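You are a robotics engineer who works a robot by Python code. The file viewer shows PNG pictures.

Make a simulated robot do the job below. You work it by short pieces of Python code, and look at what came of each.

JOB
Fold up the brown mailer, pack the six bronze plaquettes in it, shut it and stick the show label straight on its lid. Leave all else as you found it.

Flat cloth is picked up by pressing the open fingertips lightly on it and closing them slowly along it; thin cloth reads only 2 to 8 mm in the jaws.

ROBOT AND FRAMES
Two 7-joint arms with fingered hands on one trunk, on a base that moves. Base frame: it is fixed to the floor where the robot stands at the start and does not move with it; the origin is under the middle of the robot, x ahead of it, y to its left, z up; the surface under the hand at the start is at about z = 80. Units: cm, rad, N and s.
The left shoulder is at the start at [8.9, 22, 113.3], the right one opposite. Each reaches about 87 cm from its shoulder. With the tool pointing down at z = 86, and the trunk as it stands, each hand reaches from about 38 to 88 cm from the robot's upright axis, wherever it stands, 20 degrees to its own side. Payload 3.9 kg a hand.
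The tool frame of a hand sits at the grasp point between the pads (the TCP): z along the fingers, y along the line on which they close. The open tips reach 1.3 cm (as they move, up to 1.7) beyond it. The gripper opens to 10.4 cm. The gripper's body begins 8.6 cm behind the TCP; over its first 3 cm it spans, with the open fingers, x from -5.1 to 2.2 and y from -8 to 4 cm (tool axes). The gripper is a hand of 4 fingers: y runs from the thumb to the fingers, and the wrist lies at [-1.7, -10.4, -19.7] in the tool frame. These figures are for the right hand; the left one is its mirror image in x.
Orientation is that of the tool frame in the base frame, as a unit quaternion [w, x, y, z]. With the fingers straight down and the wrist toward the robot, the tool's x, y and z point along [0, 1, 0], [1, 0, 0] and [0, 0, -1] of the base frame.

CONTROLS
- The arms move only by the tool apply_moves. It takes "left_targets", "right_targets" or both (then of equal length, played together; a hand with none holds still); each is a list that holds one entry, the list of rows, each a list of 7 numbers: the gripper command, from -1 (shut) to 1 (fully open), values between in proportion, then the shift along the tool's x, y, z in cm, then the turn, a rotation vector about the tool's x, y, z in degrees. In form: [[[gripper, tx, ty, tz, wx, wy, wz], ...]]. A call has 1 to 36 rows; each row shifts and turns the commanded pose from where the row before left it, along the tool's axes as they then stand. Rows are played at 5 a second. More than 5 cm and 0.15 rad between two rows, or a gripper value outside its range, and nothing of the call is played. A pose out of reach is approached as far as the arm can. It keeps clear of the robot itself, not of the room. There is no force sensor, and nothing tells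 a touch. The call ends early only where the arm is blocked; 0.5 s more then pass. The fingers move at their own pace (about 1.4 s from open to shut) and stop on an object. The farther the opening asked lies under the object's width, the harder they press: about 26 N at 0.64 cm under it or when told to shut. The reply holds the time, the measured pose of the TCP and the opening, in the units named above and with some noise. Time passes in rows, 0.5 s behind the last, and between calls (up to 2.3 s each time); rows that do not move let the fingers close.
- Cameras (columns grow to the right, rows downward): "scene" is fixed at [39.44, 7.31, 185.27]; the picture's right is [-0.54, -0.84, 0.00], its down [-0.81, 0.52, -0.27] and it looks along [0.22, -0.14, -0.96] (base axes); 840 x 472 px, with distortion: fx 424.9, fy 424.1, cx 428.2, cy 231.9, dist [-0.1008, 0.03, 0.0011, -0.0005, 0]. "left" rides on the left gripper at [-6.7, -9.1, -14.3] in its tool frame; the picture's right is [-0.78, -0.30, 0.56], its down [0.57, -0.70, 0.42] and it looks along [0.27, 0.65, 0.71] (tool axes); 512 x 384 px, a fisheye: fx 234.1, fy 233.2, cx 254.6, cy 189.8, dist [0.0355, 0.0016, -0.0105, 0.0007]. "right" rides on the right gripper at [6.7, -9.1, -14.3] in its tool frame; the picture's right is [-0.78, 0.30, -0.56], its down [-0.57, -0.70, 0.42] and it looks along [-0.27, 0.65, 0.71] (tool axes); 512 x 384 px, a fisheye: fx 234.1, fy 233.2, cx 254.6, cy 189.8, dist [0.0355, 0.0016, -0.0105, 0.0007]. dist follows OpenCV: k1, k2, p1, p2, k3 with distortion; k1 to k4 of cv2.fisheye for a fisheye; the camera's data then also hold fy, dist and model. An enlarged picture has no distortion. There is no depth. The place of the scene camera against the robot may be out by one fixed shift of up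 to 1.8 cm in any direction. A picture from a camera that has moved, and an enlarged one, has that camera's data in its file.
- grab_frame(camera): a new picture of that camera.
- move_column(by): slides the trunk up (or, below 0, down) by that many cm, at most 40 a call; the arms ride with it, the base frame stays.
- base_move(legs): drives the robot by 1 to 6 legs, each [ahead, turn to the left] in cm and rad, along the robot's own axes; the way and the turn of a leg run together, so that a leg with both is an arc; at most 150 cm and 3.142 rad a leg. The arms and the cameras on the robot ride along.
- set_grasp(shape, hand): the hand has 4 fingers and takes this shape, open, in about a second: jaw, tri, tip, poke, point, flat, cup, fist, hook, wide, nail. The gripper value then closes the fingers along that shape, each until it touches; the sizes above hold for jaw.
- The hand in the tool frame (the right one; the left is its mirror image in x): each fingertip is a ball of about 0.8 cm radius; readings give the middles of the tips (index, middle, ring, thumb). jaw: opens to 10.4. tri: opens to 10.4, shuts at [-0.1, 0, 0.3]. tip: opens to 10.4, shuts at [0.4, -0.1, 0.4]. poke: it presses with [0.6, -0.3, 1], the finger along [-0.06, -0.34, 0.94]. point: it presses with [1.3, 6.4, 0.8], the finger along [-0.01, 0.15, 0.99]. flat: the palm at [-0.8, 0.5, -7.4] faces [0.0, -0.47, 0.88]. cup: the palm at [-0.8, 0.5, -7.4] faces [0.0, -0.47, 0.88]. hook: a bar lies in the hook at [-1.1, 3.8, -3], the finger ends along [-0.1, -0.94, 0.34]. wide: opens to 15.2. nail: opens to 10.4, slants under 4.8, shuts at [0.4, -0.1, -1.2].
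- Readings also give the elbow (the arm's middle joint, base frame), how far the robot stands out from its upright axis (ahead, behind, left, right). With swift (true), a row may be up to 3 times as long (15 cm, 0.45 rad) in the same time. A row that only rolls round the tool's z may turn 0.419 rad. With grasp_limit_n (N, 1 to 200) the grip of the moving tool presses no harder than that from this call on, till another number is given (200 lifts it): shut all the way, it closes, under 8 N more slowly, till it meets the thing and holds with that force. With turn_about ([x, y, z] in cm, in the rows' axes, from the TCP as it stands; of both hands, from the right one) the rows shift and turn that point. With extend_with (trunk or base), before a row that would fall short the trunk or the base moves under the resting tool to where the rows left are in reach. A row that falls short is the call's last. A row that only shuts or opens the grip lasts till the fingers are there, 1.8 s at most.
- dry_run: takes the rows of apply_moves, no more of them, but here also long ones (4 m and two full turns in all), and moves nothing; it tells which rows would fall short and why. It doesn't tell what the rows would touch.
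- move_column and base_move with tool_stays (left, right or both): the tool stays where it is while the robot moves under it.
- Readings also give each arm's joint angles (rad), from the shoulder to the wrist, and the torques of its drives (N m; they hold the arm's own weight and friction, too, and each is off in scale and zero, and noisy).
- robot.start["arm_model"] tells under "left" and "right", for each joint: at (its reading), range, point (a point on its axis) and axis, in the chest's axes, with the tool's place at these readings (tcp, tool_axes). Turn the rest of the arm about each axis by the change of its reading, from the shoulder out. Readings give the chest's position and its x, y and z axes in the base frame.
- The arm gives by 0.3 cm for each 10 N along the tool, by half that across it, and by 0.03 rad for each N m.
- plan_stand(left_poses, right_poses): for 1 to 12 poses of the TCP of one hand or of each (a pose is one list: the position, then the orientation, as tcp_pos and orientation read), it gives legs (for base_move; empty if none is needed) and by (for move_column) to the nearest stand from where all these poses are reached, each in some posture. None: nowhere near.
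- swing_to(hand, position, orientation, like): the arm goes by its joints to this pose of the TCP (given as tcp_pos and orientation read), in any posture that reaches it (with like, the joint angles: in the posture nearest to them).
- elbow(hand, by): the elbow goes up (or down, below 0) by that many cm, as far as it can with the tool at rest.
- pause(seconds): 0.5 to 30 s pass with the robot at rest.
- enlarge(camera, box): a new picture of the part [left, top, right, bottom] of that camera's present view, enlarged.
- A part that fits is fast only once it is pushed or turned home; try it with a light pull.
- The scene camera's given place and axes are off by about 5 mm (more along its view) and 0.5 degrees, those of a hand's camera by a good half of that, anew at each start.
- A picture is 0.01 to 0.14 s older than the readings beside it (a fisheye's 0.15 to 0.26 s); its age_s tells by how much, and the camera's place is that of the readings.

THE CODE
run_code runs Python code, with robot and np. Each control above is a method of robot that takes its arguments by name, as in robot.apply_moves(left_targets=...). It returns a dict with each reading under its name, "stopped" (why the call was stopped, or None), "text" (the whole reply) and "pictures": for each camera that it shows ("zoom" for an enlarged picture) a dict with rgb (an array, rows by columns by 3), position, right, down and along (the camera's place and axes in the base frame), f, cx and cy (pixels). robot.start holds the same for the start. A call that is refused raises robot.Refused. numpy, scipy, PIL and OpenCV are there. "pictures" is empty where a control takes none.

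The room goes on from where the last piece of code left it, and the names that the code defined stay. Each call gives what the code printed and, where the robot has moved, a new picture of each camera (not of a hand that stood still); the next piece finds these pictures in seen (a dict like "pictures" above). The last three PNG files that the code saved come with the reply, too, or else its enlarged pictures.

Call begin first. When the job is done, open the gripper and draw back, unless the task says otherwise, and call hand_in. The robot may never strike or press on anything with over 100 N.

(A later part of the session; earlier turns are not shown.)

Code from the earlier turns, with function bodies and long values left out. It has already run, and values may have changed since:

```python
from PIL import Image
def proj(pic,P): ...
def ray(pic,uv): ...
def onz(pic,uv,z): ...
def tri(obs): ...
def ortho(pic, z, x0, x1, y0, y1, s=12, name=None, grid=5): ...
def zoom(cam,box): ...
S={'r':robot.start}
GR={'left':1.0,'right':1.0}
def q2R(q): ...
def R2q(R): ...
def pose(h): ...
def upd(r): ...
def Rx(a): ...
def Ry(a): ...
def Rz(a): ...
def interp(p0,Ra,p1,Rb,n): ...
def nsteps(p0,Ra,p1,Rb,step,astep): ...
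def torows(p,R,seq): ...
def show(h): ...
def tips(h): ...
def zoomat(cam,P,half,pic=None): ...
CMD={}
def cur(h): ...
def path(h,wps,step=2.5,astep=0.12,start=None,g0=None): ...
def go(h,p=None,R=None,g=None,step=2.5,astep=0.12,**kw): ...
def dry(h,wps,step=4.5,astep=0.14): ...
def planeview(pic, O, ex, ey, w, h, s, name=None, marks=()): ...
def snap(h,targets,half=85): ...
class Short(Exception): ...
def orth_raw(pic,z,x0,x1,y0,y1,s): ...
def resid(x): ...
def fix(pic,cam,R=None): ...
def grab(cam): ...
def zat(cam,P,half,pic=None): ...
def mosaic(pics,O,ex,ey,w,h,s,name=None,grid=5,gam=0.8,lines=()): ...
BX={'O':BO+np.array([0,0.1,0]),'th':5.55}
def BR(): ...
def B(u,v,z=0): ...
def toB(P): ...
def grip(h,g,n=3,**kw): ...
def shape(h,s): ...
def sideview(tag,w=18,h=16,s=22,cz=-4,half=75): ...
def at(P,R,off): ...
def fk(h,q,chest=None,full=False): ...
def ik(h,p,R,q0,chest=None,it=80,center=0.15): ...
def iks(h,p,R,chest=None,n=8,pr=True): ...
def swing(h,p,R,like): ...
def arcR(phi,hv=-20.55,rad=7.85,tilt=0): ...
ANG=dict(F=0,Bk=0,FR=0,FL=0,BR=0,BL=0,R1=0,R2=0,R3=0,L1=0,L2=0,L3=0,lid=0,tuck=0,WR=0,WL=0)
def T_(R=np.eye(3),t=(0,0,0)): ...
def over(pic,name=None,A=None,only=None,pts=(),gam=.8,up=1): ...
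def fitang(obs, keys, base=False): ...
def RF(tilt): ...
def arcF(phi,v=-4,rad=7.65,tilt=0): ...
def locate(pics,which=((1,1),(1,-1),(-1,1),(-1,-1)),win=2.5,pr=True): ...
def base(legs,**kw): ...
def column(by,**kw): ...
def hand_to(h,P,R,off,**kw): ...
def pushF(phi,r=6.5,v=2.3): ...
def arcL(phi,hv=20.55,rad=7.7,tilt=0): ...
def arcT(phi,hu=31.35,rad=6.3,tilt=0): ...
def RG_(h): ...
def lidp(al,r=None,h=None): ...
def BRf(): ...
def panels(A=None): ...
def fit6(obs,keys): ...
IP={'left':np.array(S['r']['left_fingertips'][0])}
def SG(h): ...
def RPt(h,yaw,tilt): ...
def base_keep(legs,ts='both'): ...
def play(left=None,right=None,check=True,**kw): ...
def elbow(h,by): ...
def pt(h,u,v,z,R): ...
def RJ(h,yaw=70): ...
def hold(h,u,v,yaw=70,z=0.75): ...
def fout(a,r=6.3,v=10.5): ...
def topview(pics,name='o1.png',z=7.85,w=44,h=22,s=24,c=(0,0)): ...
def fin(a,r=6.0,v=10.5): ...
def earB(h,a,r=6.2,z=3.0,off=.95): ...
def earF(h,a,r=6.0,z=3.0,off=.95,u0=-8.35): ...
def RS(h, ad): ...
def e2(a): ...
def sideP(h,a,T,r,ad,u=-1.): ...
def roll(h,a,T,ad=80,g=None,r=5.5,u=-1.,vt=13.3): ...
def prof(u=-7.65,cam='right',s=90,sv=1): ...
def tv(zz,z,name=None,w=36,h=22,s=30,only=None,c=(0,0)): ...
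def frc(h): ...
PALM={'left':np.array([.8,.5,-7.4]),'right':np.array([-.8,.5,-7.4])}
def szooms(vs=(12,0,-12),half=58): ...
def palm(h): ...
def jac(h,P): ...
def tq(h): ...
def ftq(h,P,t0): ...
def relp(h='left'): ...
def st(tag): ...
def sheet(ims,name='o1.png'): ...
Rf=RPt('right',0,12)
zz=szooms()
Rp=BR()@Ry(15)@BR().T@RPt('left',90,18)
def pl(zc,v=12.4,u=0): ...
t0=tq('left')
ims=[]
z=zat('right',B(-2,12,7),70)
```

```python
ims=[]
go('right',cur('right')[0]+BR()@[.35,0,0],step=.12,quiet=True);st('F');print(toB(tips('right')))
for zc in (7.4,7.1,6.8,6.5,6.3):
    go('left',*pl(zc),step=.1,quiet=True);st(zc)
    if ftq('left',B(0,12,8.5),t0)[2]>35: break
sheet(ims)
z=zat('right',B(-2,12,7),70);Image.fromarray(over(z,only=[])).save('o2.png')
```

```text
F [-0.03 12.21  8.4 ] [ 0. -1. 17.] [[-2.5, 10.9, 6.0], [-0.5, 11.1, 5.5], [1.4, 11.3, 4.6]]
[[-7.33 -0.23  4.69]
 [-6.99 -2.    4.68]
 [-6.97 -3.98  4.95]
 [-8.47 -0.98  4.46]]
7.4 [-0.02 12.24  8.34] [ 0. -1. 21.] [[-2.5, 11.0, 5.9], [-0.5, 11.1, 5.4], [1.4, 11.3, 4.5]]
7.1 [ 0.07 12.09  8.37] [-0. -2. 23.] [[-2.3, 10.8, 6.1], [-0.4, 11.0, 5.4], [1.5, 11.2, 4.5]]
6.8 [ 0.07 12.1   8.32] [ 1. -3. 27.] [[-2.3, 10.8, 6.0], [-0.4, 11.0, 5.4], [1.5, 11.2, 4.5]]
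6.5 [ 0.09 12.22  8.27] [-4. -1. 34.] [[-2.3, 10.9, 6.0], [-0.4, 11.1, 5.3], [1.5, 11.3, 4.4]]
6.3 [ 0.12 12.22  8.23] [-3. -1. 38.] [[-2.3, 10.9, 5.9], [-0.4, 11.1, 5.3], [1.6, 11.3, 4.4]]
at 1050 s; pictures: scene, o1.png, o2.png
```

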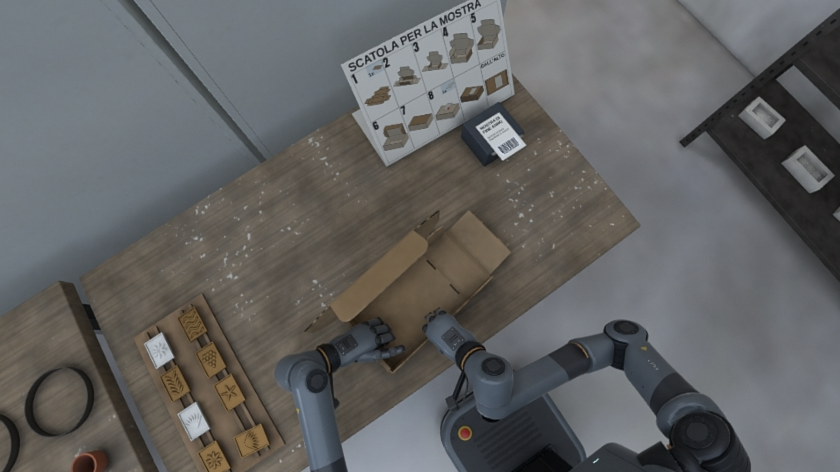

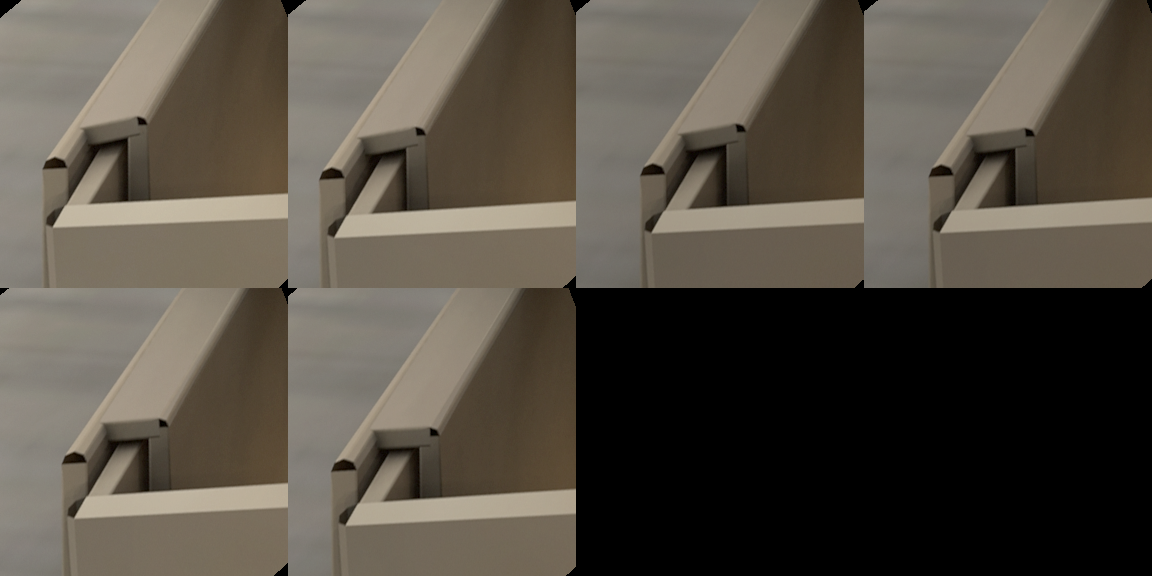

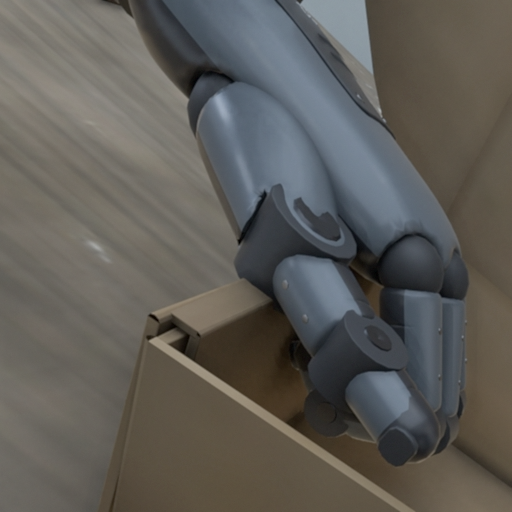

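```python
ims=[]
grip('left',.5,4,grasp_limit_n=14);st('open');print(toB(tips('right')))
go('left',*pl(6.0),step=.1,quiet=True);robot.pause(seconds=1);st(6.0)
go('right',cur('right')[0]+BR()@[-.3,0,0],step=.12,quiet=True);st('Fback')
grip('right',-.3,3);
for zc in (7.5,8.4,9.5):
    go('left',*pl(zc),step=.25,quiet=True);st(zc)
sheet(ims)
z=zat('right',B(-2,12,7),70);Image.fromarray(over(z,only=[])).save('o2.png')
```

```text
open [-0.02 12.19  8.32] [-4. -2. 38.] [[-2.8, 9.2, 4.6], [-0.9, 8.7, 3.5], [1.2, 9.4, 3.3]]
[[-7.24 -0.24  4.77]
 [-6.94 -2.03  4.65]
 [-6.9  -3.92  5.13]
 [-8.42 -1.01  4.43]]
STOPPED None
left wanted [45.11 15.7  79.26]
left t 1053.1 pos [45.06 15.53 81.57] x [ 0.96  0.12 -0.25] y [ 0.19 -0.94  0.29] z [-0.2  -0.33 -0.92] w 3.0 q [0.454, 0.714, -0.276, 1.607, 1.731, -1.466, -0.857] elb [14.74, 39.16, 93.75]
Traceback (most recent call last):
  File "code133", line 3, in <module>
    go('left',*pl(6.0),step=.1,quiet=True);robot.pause(seconds=1);st(6.0)
    ~~^^^^^^^^^^^^^^^^^^^^^^^^^^^^^^^^^^^^
  File "code7", line 41, in go
    return play(**{h:path(h,[(p,R,g)],step,astep)},**kw)
  File "code75", line 15, in play
    return _play(left=left,right=right,**kw)
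  File "code14", line 23, in play
    raise Short()
Short
at 1053 s; pictures: scene, left, 1435_zoom.png
```

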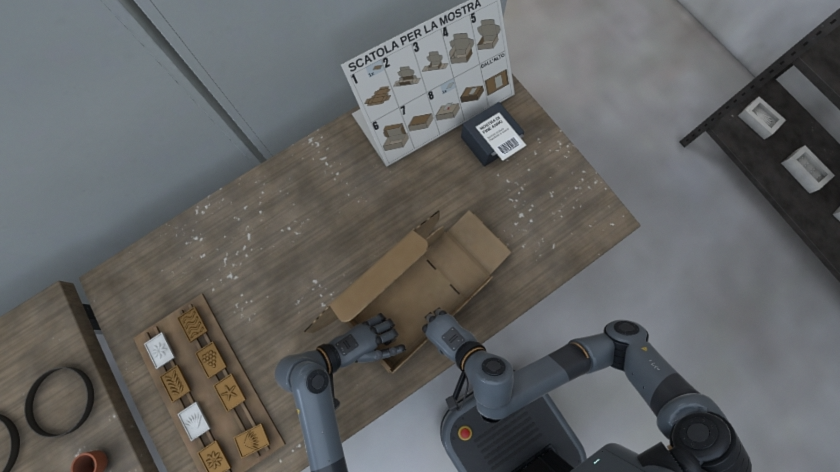

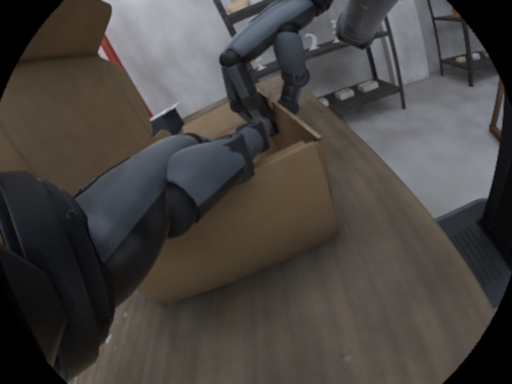

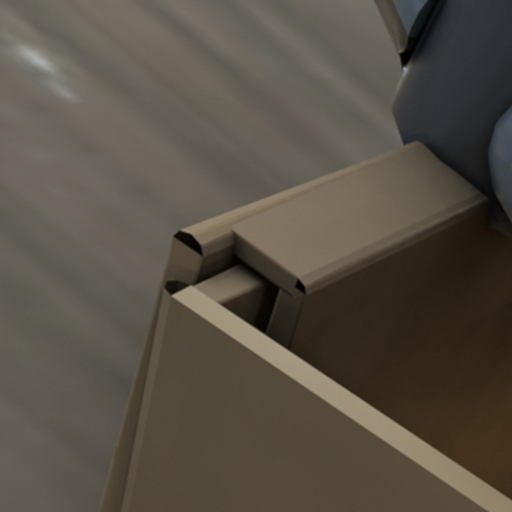

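```python
print(S['r']['text'][:700]);print(cur('left')[0],pose('left')[0],ftq('left',B(0,12,8.5),t0))
```

```text
time: 1053.1
left_tcp_pos: [45.06, 15.53, 81.57]
left_orientation: [0.159, 0.977, 0.079, -0.116]
left_width: 3.0
left_shape: hook
left_fingertips: [[-0.93, 2.06, -2.36], [1.11, 2.32, -1.68], [3.21, 1.81, -2.25], [-4.96, 4.68, -4.08]]
left_joint angles: [0.454, 0.714, -0.276, 1.607, 1.731, -1.466, -0.857]
left_joint torques: [-3.63, 10.16, -5.88, -4.72, -4.3, -0.88, -1.94]
left_elbow: [14.74, 39.16, 93.75]
right_tcp_pos: [41.66, 3.63, 84.98]
right_orientation: [0.071, 0.648, 0.754, 0.08]
right_width: 0.0
right_shape: jaw
right_fingertips: [[0.62, 0.29, 0.44], [-1.06, 0.42, 0.42], [-2.95, 0.5, -0.05], [-0.01, -0.98, 0.34]]
right_joint angles: [0.511, 0.403, -1.042, 2.089, -0.113, -1.538, 1.105
[45.06 15.53 81.57] [45.06 15.53 81.57] [-5.37 -1.02 43.45]
at 1053 s; pictures: none, as the robot has not moved
```

```python
CMD['left']=pl(6.0)
ims=[];st(6.0)
go('left',*pl(7.2),step=.25,quiet=True);st(7.2)
go('right',cur('right')[0]+BR()@[-.3,0,-.1],step=.12,quiet=True);st('Fback')
grip('right',-.3,3);st('rel')
for zc in (8.0,8.6,9.5):
    go('left',*pl(zc),step=.25,quiet=True);st(zc)
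sheet(ims)
z=zat('right',B(-2,12,7),70);Image.fromarray(over(z,only=[])).save('o2.png')
```

```text
6.0 [-0.12 12.2   8.34] [-5. -1. 43.] [[-2.9, 9.2, 4.6], [-1.0, 8.7, 3.5], [1.1, 9.4, 3.4]]
7.2 [-0.1  12.27  8.44] [-4. -1. 24.] [[-2.9, 9.3, 4.7], [-1.0, 8.8, 3.6], [1.1, 9.5, 3.5]]
Fback [-0.14 12.42  8.28] [-6. -3. 23.] [[-2.9, 9.4, 4.5], [-1.1, 9.0, 3.5], [1.1, 9.6, 3.3]]
rel [-0.12 12.44  8.29] [-3. -2. 24.] [[-2.9, 9.4, 4.5], [-1.1, 9.0, 3.5], [1.1, 9.6, 3.3]]
8.0 [-0.14 12.23  8.42] [ 1. -2. 11.] [[-2.9, 9.2, 4.7], [-1.1, 8.8, 3.6], [1.0, 9.4, 3.4]]
8.6 [ 0.03 12.34  8.57] [ 2. -1.  2.] [[-2.8, 9.3, 4.9], [-1.0, 8.9, 3.8], [1.2, 9.5, 3.6]]
9.5 [ 0.04 12.55  9.27] [ 1. -2. -1.] [[-2.8, 9.5, 5.6], [-0.9, 9.0, 4.5], [1.2, 9.7, 4.3]]
at 1062 s; pictures: scene, right, left, o1.png, o2.png
```

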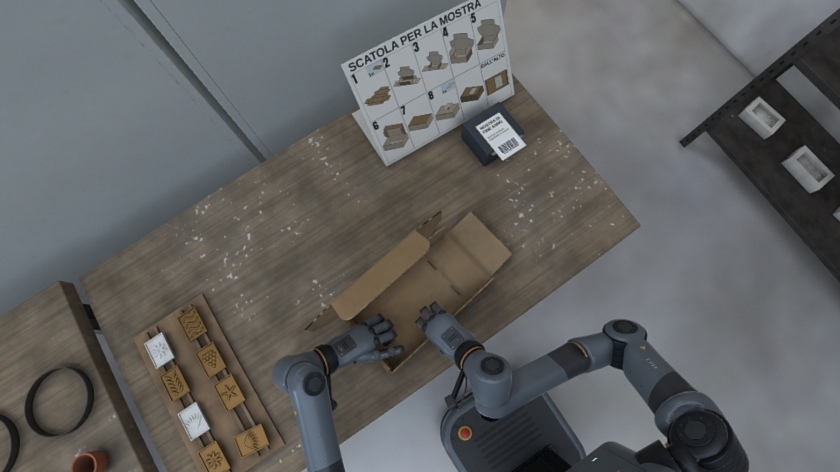

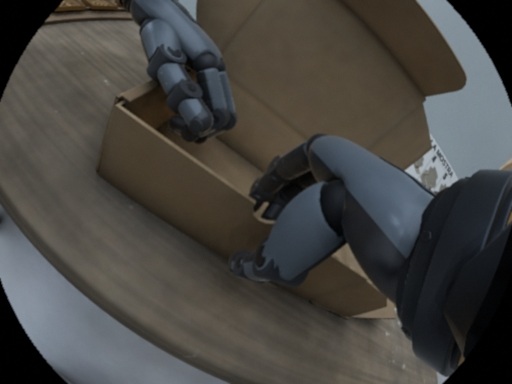

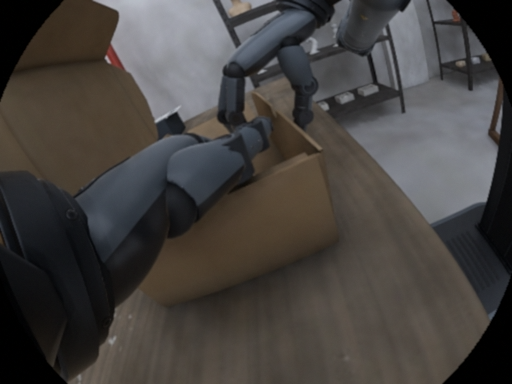

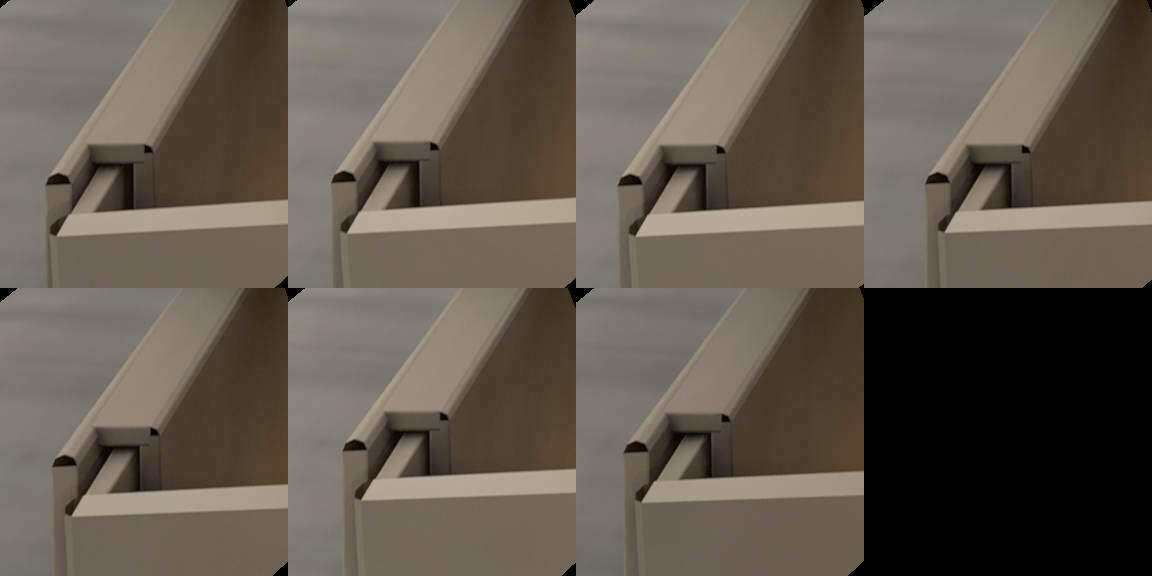

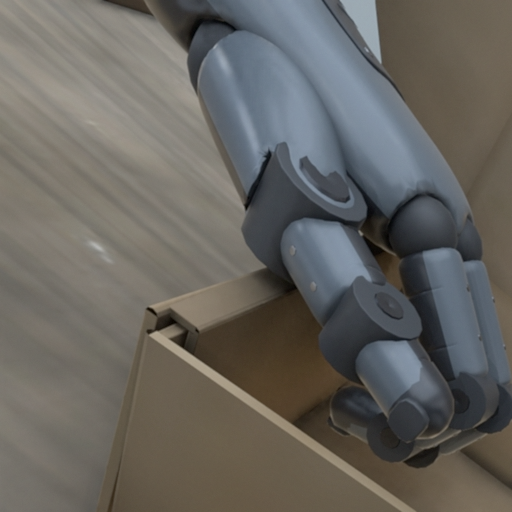

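```python
go('left',*pl(18,v=13,u=-1.5),step=1.5,quiet=True)
go('left',B(-4,24,16),RPt('left',60,10),quiet=True)
shape('left','jaw');grip('left',1,2)
zz=szooms();BX['th']+=3;BX['O']=B(.3,.5,0);locate(zz,which=((1,-1),(-1,-1)))
ANG.update(L1=90,L2=90,L3=90)
tv(zz,.2,'o1.png',only=['floor','F','L1','L2','L3','slotR0','slotR1','R1']);print(toB(tips('right')))
z=zat('left',B(0,0,6),130);Image.fromarray(over(z,only=[])).save('o2.png')
```

```text
moved [-0.03  0.08] 0.0 res [0.03 0.03] {'O': array([49.15,  6.11, 80.  ]), 'th': np.float64(9.783998931326487), 'rx': 0, 'ry': 0, 'dz': 0}
[[ -4.88  -0.25   4.78]
 [ -5.02  -2.25   4.75]
 [ -5.13  -4.43   5.07]
 [-10.23  -1.02   3.66]]
at 1067 s; pictures: scene, left, o1.png, o2.png
```

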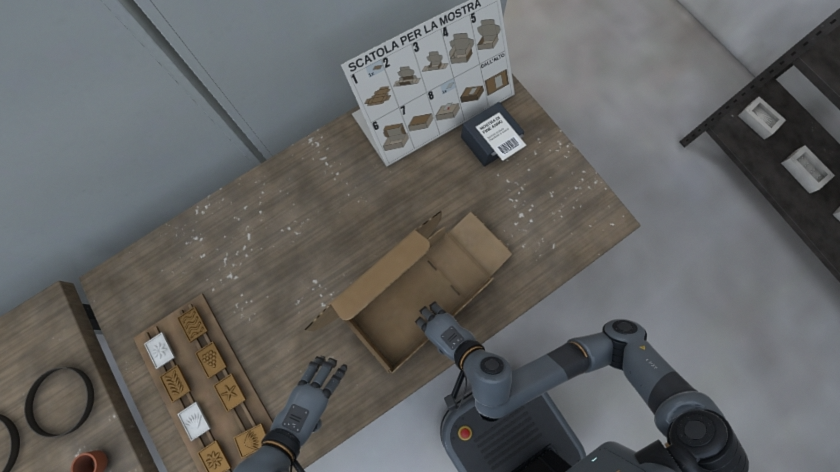

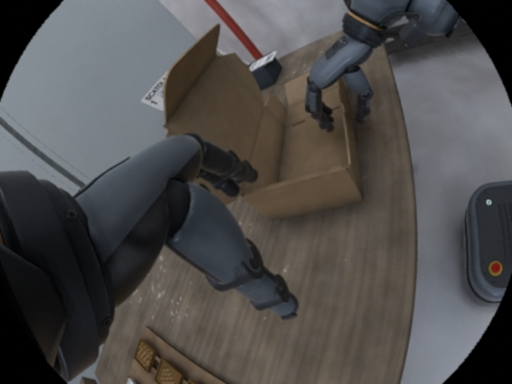

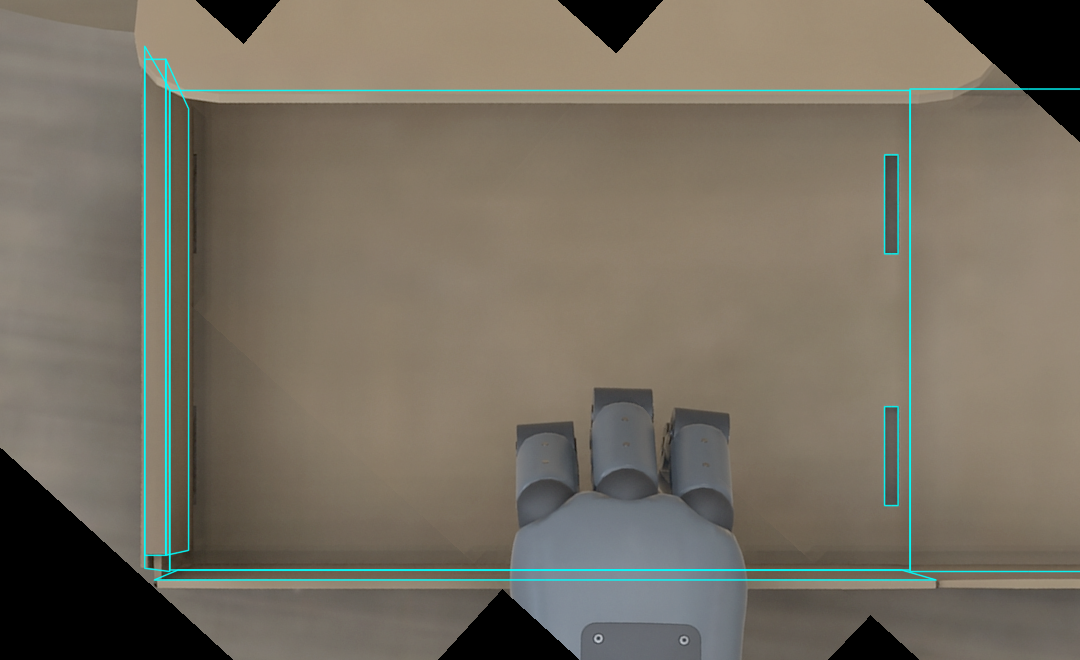

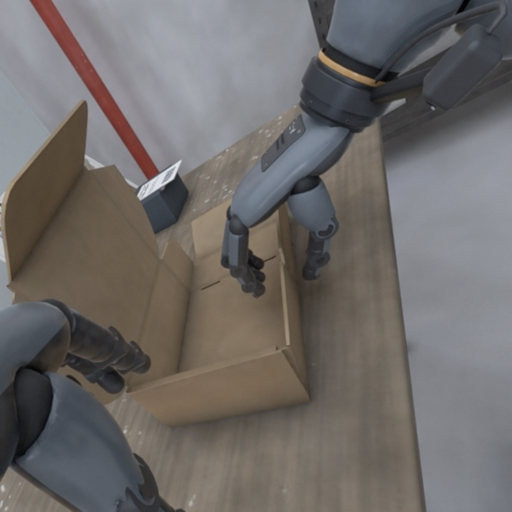

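```python
Rf=RPt('right',0,5)
go('right',B(-8.25,-1,4.6),Rf,step=.5,quiet=True)
grip('right',-1,5,grasp_limit_n=15)
BX0=dict(BX)
BX['O']=np.array([47.5,0.,80.]);BX['th']=1.5
go('right',B(-8.25,-1,4.65),RPt('right',0,5),step=.6,astep=.03,quiet=True)
grip('right',-.2,3)
go('right',B(-8.6,-1,12),step=1.5,quiet=True)
go('right',B(-6,-22,16),RPt('right',45,5),quiet=True)
zz=szooms();locate(zz)
tv(zz,.2,'o1.png',only=['floor','F','L1','L2','L3','slotR0','slotR1','R1','R3','FR','BR','Bk'],w=52,h=26,s=22,c=(0,-8));
z=zat('right',B(0,-10,6),130);Image.fromarray(over(z,only=['F','FR','Bk','BR','lid','tuck','WR','R1','R3'])).save('o2.png')
show('left');show('right')
```

```text
too few [[  4.2  -11.72]] [[  3.75 -12.45]]
left t 1079.9 pos [42.16 28.92 95.79] x [0.81 0.59 0.  ] y [ 0.58 -0.79  0.17] z [ 0.1  -0.14 -0.99] w 10.38 q [0.066, 1.066, 0.241, 2.166, 1.607, -1.33, -0.393] elb [3.9, 47.87, 99.29]
right t 1079.9 pos [ 42.24 -22.03  96.09] x [-0.72  0.69  0.  ] y [0.69 0.72 0.09] z [ 0.06  0.07 -1.  ] w 4.06 q [0.253, 0.744, 0.079, 2.3, 1.176, -1.6, -0.093] elb [9.45, -41.51, 92.61]
at 1080 s; pictures: scene, right, o1.png, o2.png
```

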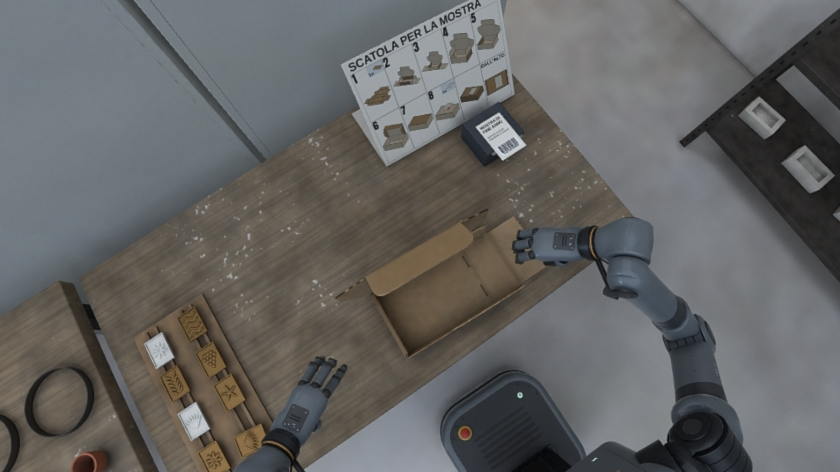

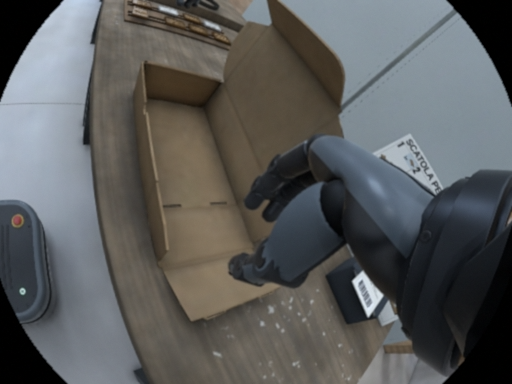

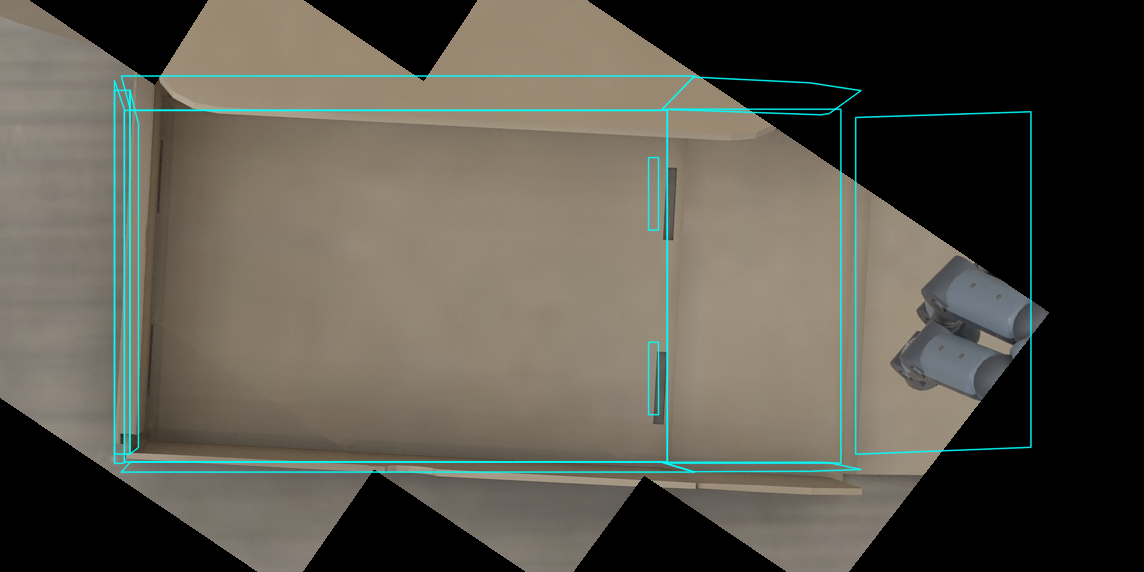

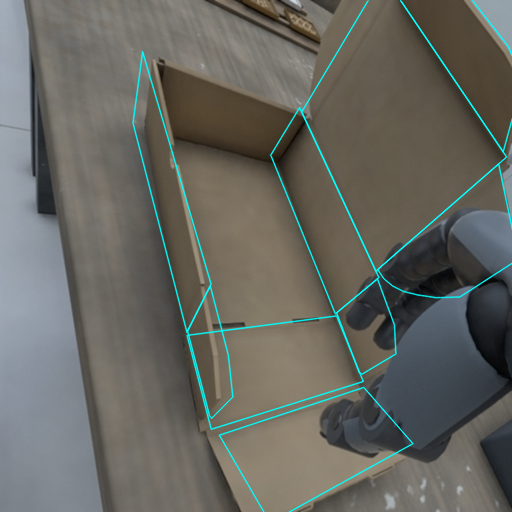

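```python
BX['th']-=2.8;BX['O']=B(0.1,-.6,0)
def szooms(vs=(13,-13,0),half=62,u=0):
    s=grab('scene')
    return [zat('scene',B(u,v,1),half,s) for v in vs]
zz=szooms();locate(zz,which=((1,-1),(-1,-1)),win=1.5)
base([[4.8,0]])
print(S['r']['robot x, y, heading'])
shape('right','point')
R=RJ('left',0)
play(left=path('left',[(B(-3,14,17),RJ('left',20),.6),(B(0,3,14),R),(B(.3,3,8),R),(B(.5,3,2.4),R)],2),quiet=True)
show('left');show('right')
zz=szooms();locate(zz,which=((1,-1),(-1,-1)),win=1.5)
tv(zz,.2,'o1.png',only=['floor','F','L1','L2','L3','slotR0','slotR1','R1','R3','FR','BR','Bk'],w=52,h=26,s=22,c=(0,-8));
```

```text
moved [0.12 0.05] -0.34 res [0. 0. 0.] {'O': array([47.71, -0.56, 80.  ]), 'th': np.float64(-1.6410422788588457), 'rx': 0, 'ry': 0, 'dz': 0}
base [-3.04, -0.18, 0.001] None []
[-3.04, -0.18, 0.001]
left t 1087.6 pos [48.33  2.33 82.35] x [ 0.03  1.   -0.  ] y [ 1.   -0.03  0.02] z [ 0.02 -0.   -1.  ] w 8.4 q [0.703, 0.696, -1.096, 2.129, 0.288, -1.541, 1.346] elb [24.61, 36.51, 95.83]
right t 1087.6 pos [ 47.19 -22.04  96.08] x [-0.73  0.69  0.  ] y [0.69 0.72 0.09] z [ 0.06  0.06 -1.  ] w 9.61 q [0.255, 0.744, 0.077, 2.297, 1.18, -1.602, -0.093] elb [14.02, -41.42, 92.82]
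moved [ 0.36 -0.16] 2.39 res [0. 0. 0.] {'O': array([48.06, -0.73, 80.  ]), 'th': np.float64(0.7449017515299647), 'rx': 0, 'ry': 0, 'dz': 0}
at 1088 s; pictures: scene, right, left, o1.png
```

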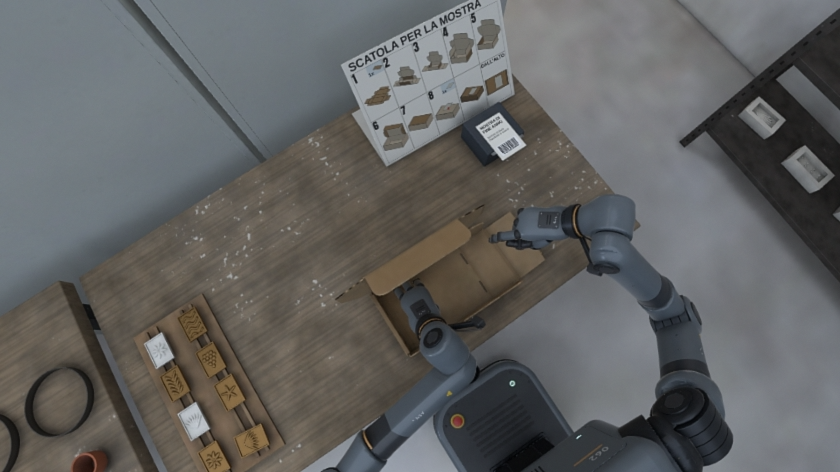

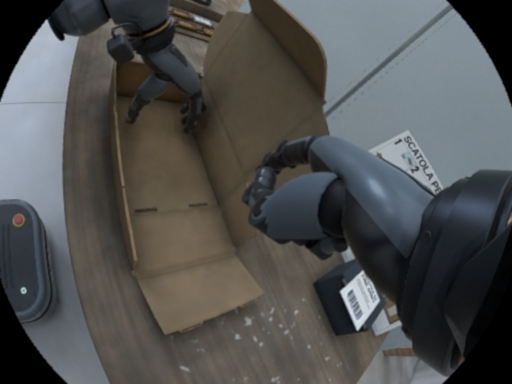

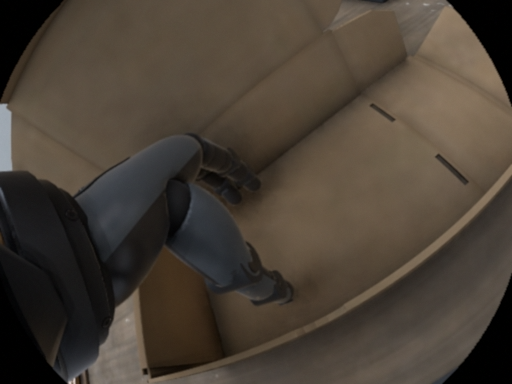

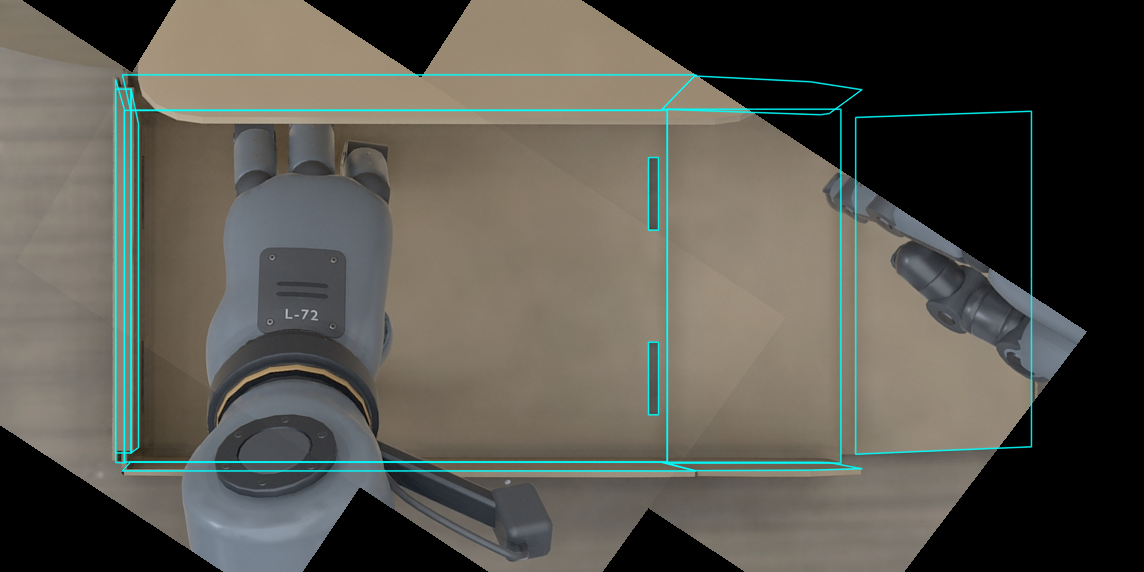

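```python
R=RJ('left',0)
go('left',B(.45,3,2.0),R,g=1,step=.3,quiet=True)
go('left',B(.45,3,.75),step=.4,quiet=True);print(toB(tips('left')))
zz=szooms();locate(zz,which=((1,-1),(-1,-1)),win=1.5)
IP['right']=np.array(S['r']['right_fingertips'][0]);print(IP,GR)
p,R=earB('right',-8,6.2)
dry('right',[(p+BR()@[0,-7,9],R),(p+BR()@[0,-4,3],R),(p,R)]+[earB('right',a,5.8) for a in range(0,121,20)])
z=zat('left',B(8,-14,6),70);Image.fromarray(over(z,only=['Bk','BR','lid','WR','R1','R3'])).save('o2.png')
z=zat('right',B(4,-14,6),110);Image.fromarray(over(z,only=['F','FR','Bk','BR','lid','WR','R1','R3'])).save('o1.png')
```

```text
[[ 6.25  1.85  1.15]
 [ 6.37  4.18  1.1 ]
 [ 6.43  6.53  1.47]
 [-5.5   3.14  0.91]]
moved [ 0.03 -0.01] -0.17 res [0.   0.03 0.02] {'O': array([48.1 , -0.74, 80.  ]), 'th': np.float64(0.5743791016960741), 'rx': 0, 'ry': 0, 'dz': 0}
{'left': array([-1.3 ,  6.24,  0.04]), 'right': array([ 1.38,  6.27, -0.09])} {'left': 1.0, 'right': 1.0}
right every row is in reach
right fingertips at the last pose, as now bent (base frame): [[51.2, -10.8, 82.8], [50.1, -18.0, 88.3], [51.6, -19.2, 88.8], [49.2, -13.4, 85.3]]
at 1090 s; pictures: scene, left, o2.png, o1.png
```

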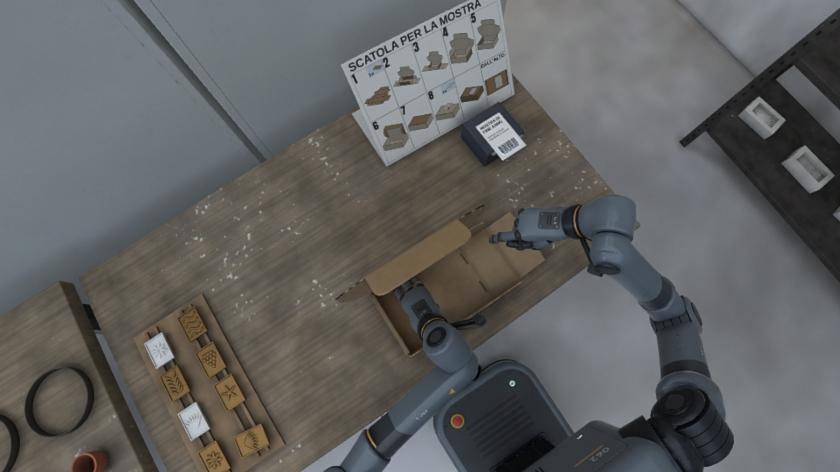

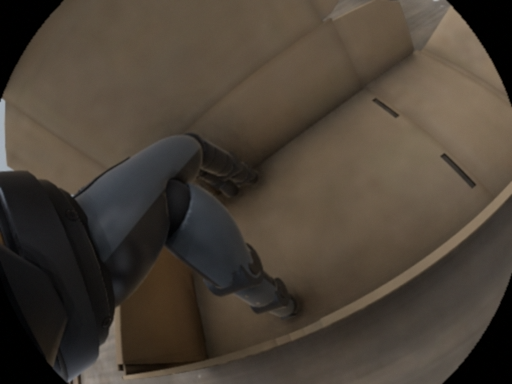

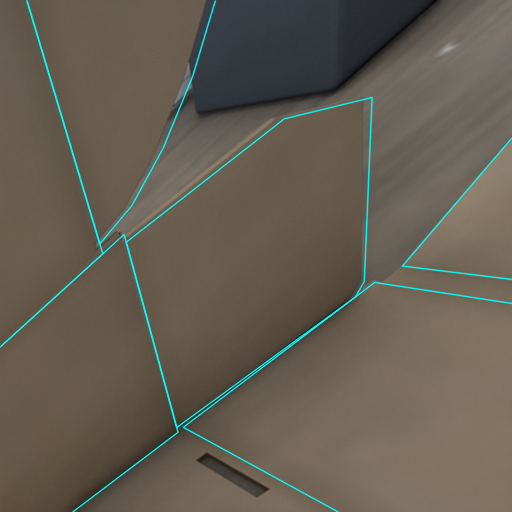

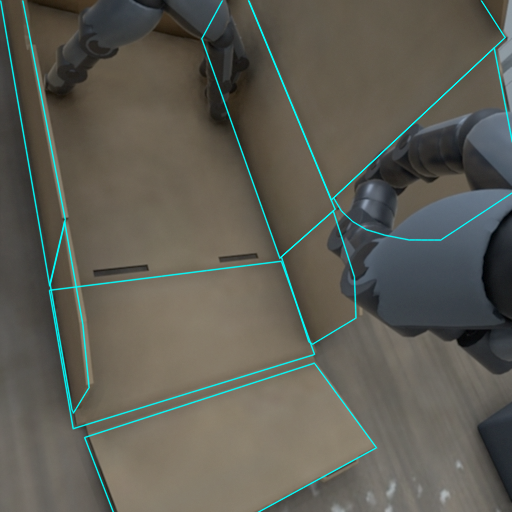

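```python
s=grab('scene')
zs=zat('scene',np.array([76,-37,86.]),40,s);Image.fromarray(over(zs,only=[])).save('o1.png')
zr=zat('right',np.array([74,-36,85.]),55);Image.fromarray(over(zr,only=[])).save('o2.png')
zl=zat('left',np.array([74,-36,85.]),50);Image.fromarray(over(zl,only=[])).save('o3.png')
```

```text
at 1090 s; pictures: o1.png, o2.png, o3.png
```

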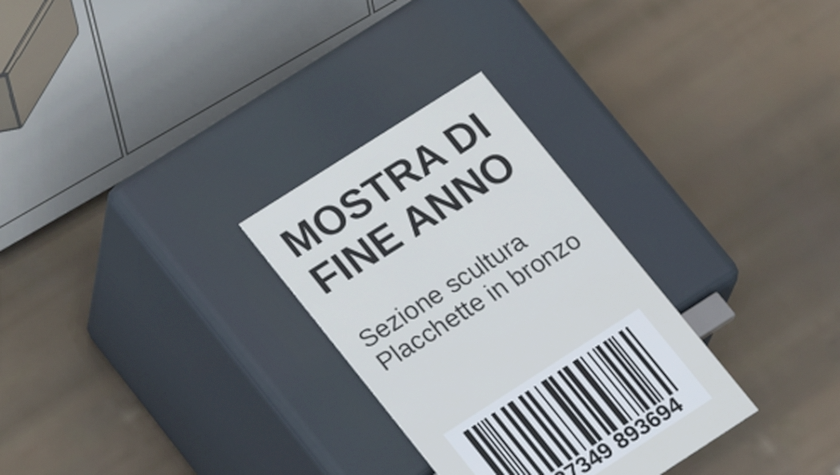

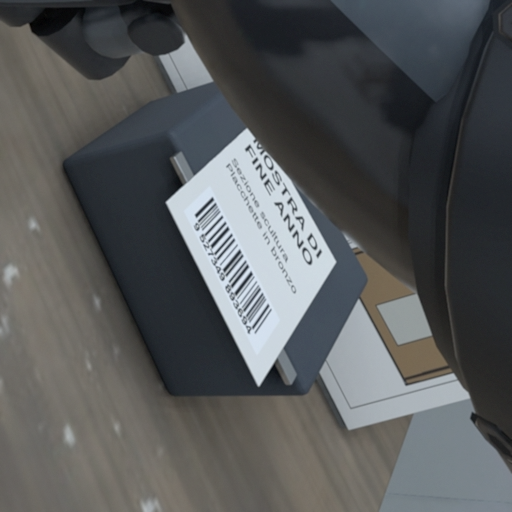

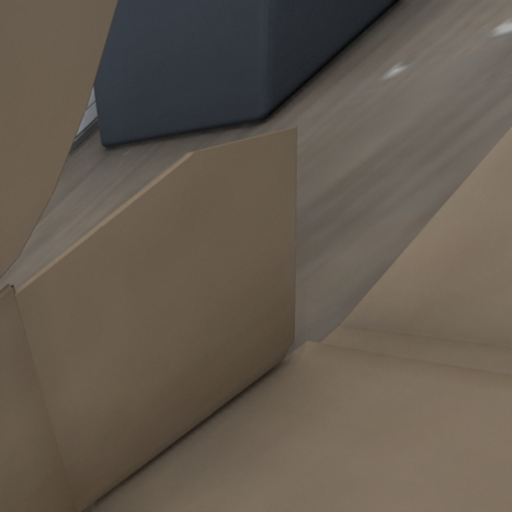

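```python
print('label near right',tri([(zs,(758,410)),(zr,(259,386))]))
print('label far right',tri([(zs,(481,72)),(zr,(337,262))]))
print('box top near right',tri([(zs,(738,275)),(zr,(307,392))]))
print('base near left',onz(zr,(65,164),80),onz(zl,(268,119),80),'near right',onz(zr,(170,394),80),'far left',onz(zs,(88,330),80),onz(zl,(105,146),80))
print('label near left',onz(zr,(166,202),91),onz(zr,(166,202),90),'far left',onz(zs,(239,224),90),onz(zs,(239,224),91))
p,R=earB('right',-8,6.2)
for q in (p+BR()@[0,-7,9],p+BR()@[0,-4,3],p):
    C=np.array([[x,y,z] for x in(-5.1,2.8) for y in(-5.2,7) for z in(-12.9,.8)]+[[6.7,-9.1,-14.3],[-1.7,-10.4,-19.7]])@R.T+q
    print(C.max(0),C.min(0),C[-1])
```

```text
label near right (array([ 67.23, -40.65,  87.68]), array([0.04, 0.04]))
label far right (array([ 78.56, -40.28,  87.72]), array([0.08, 0.08]))
box top near right (array([ 70.51, -42.46,  87.59]), array([0.05, 0.05]))
base near left [[ 70.84 -31.17  80.  ]] [[ 70.45 -31.27  80.  ]] near right [[ 71.05 -42.82  80.  ]] far left [[ 80.97 -30.6   80.  ]] [[ 81.46 -31.06  80.  ]]
label near left [[ 62.1  -31.93  91.  ]] [[ 63.56 -32.28  90.  ]] far left [[ 77.4  -31.72  90.  ]] [[ 77.   -31.32  91.  ]]
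[ 68.04 -24.89 110.14] [ 56.74 -42.3   89.46] [ 66.57 -42.3  110.14]
[ 68.01 -21.89 104.14] [ 56.71 -39.3   83.46] [ 66.54 -39.3  104.14]
[ 67.97 -17.89 101.14] [ 56.67 -35.3   80.46] [ 66.5  -35.3  101.14]
at 1090 s; pictures: none, as the robot has not moved
```

```python
p,R=earB('right',-8,6.2)
play(right=path('right',[(p+BR()@[-6,-6,12],R),(p+BR()@[0,-5,9],R),(p+BR()@[0,-3.5,3],R),(p,R)],2),quiet=True)
z=zat('left',B(8,-15,5),70);Image.fromarray(over(z,only=['Bk','BR'],pts=[tips('right')[0]])).save('o1.png')
play(right=path('right',[earB('right',a,5.8) for a in range(0,61,6)],2),quiet=True)
z=zat('left',B(6,-13,4),90);Image.fromarray(over(z,A={'BR':60},only=['Bk','BR'],pts=[tips('right')[0]])).save('o2.png')
```

```text
at 1099 s; pictures: scene, right, left, o1.png, o2.png
```

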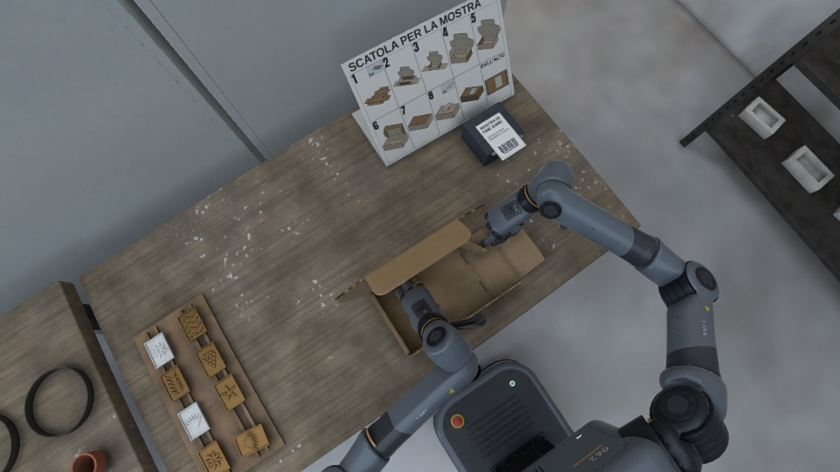

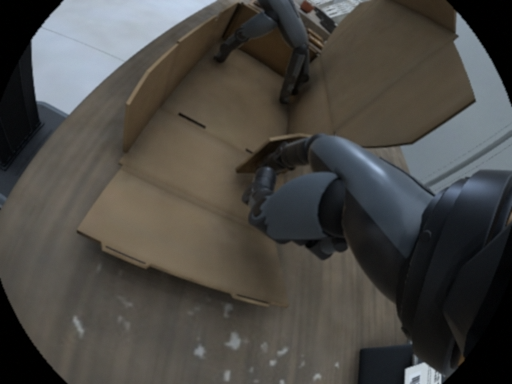

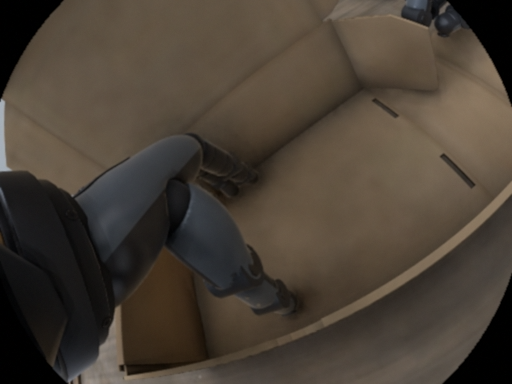

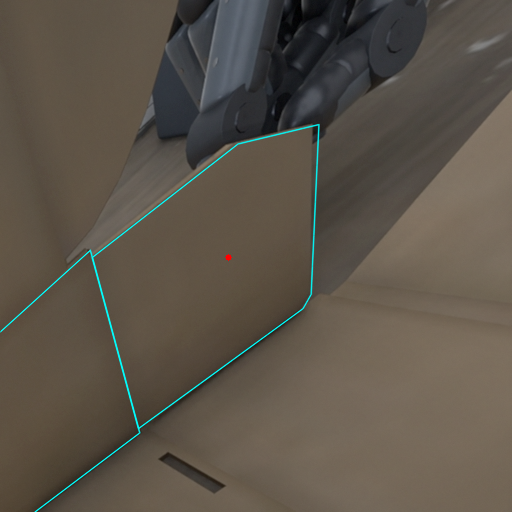

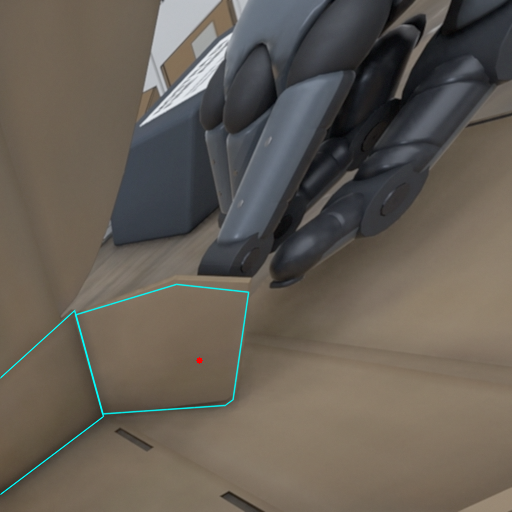

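```python
play(right=path('right',[earB('right',a,5.8) for a in list(range(66,115,6))+[119]],2),quiet=True)
robot.pause(seconds=2)
z=zat('left',B(6,-11,4),90);Image.fromarray(over(z,A={'BR':119},only=['Bk','BR'],pts=[tips('right')[0]])).save('o1.png')
play(right=path('right',[earB('right',a,5.8) for a in (110,100,90,80,70)],2),quiet=True)
z=zat('left',B(5,-12,4),90);Image.fromarray(over(z,A={'BR':90},only=['Bk','BR'],pts=[tips('right')[0]])).save('o2.png')
zz=szooms();tv(zz,.2,'o3.png',only=['floor','F','slotR0','slotR1','FR','Bk'],w=36,h=22,s=30,c=(0,-8));
```

```text
at 1110 s; pictures: scene, right, o1.png, o2.png, o3.png
```

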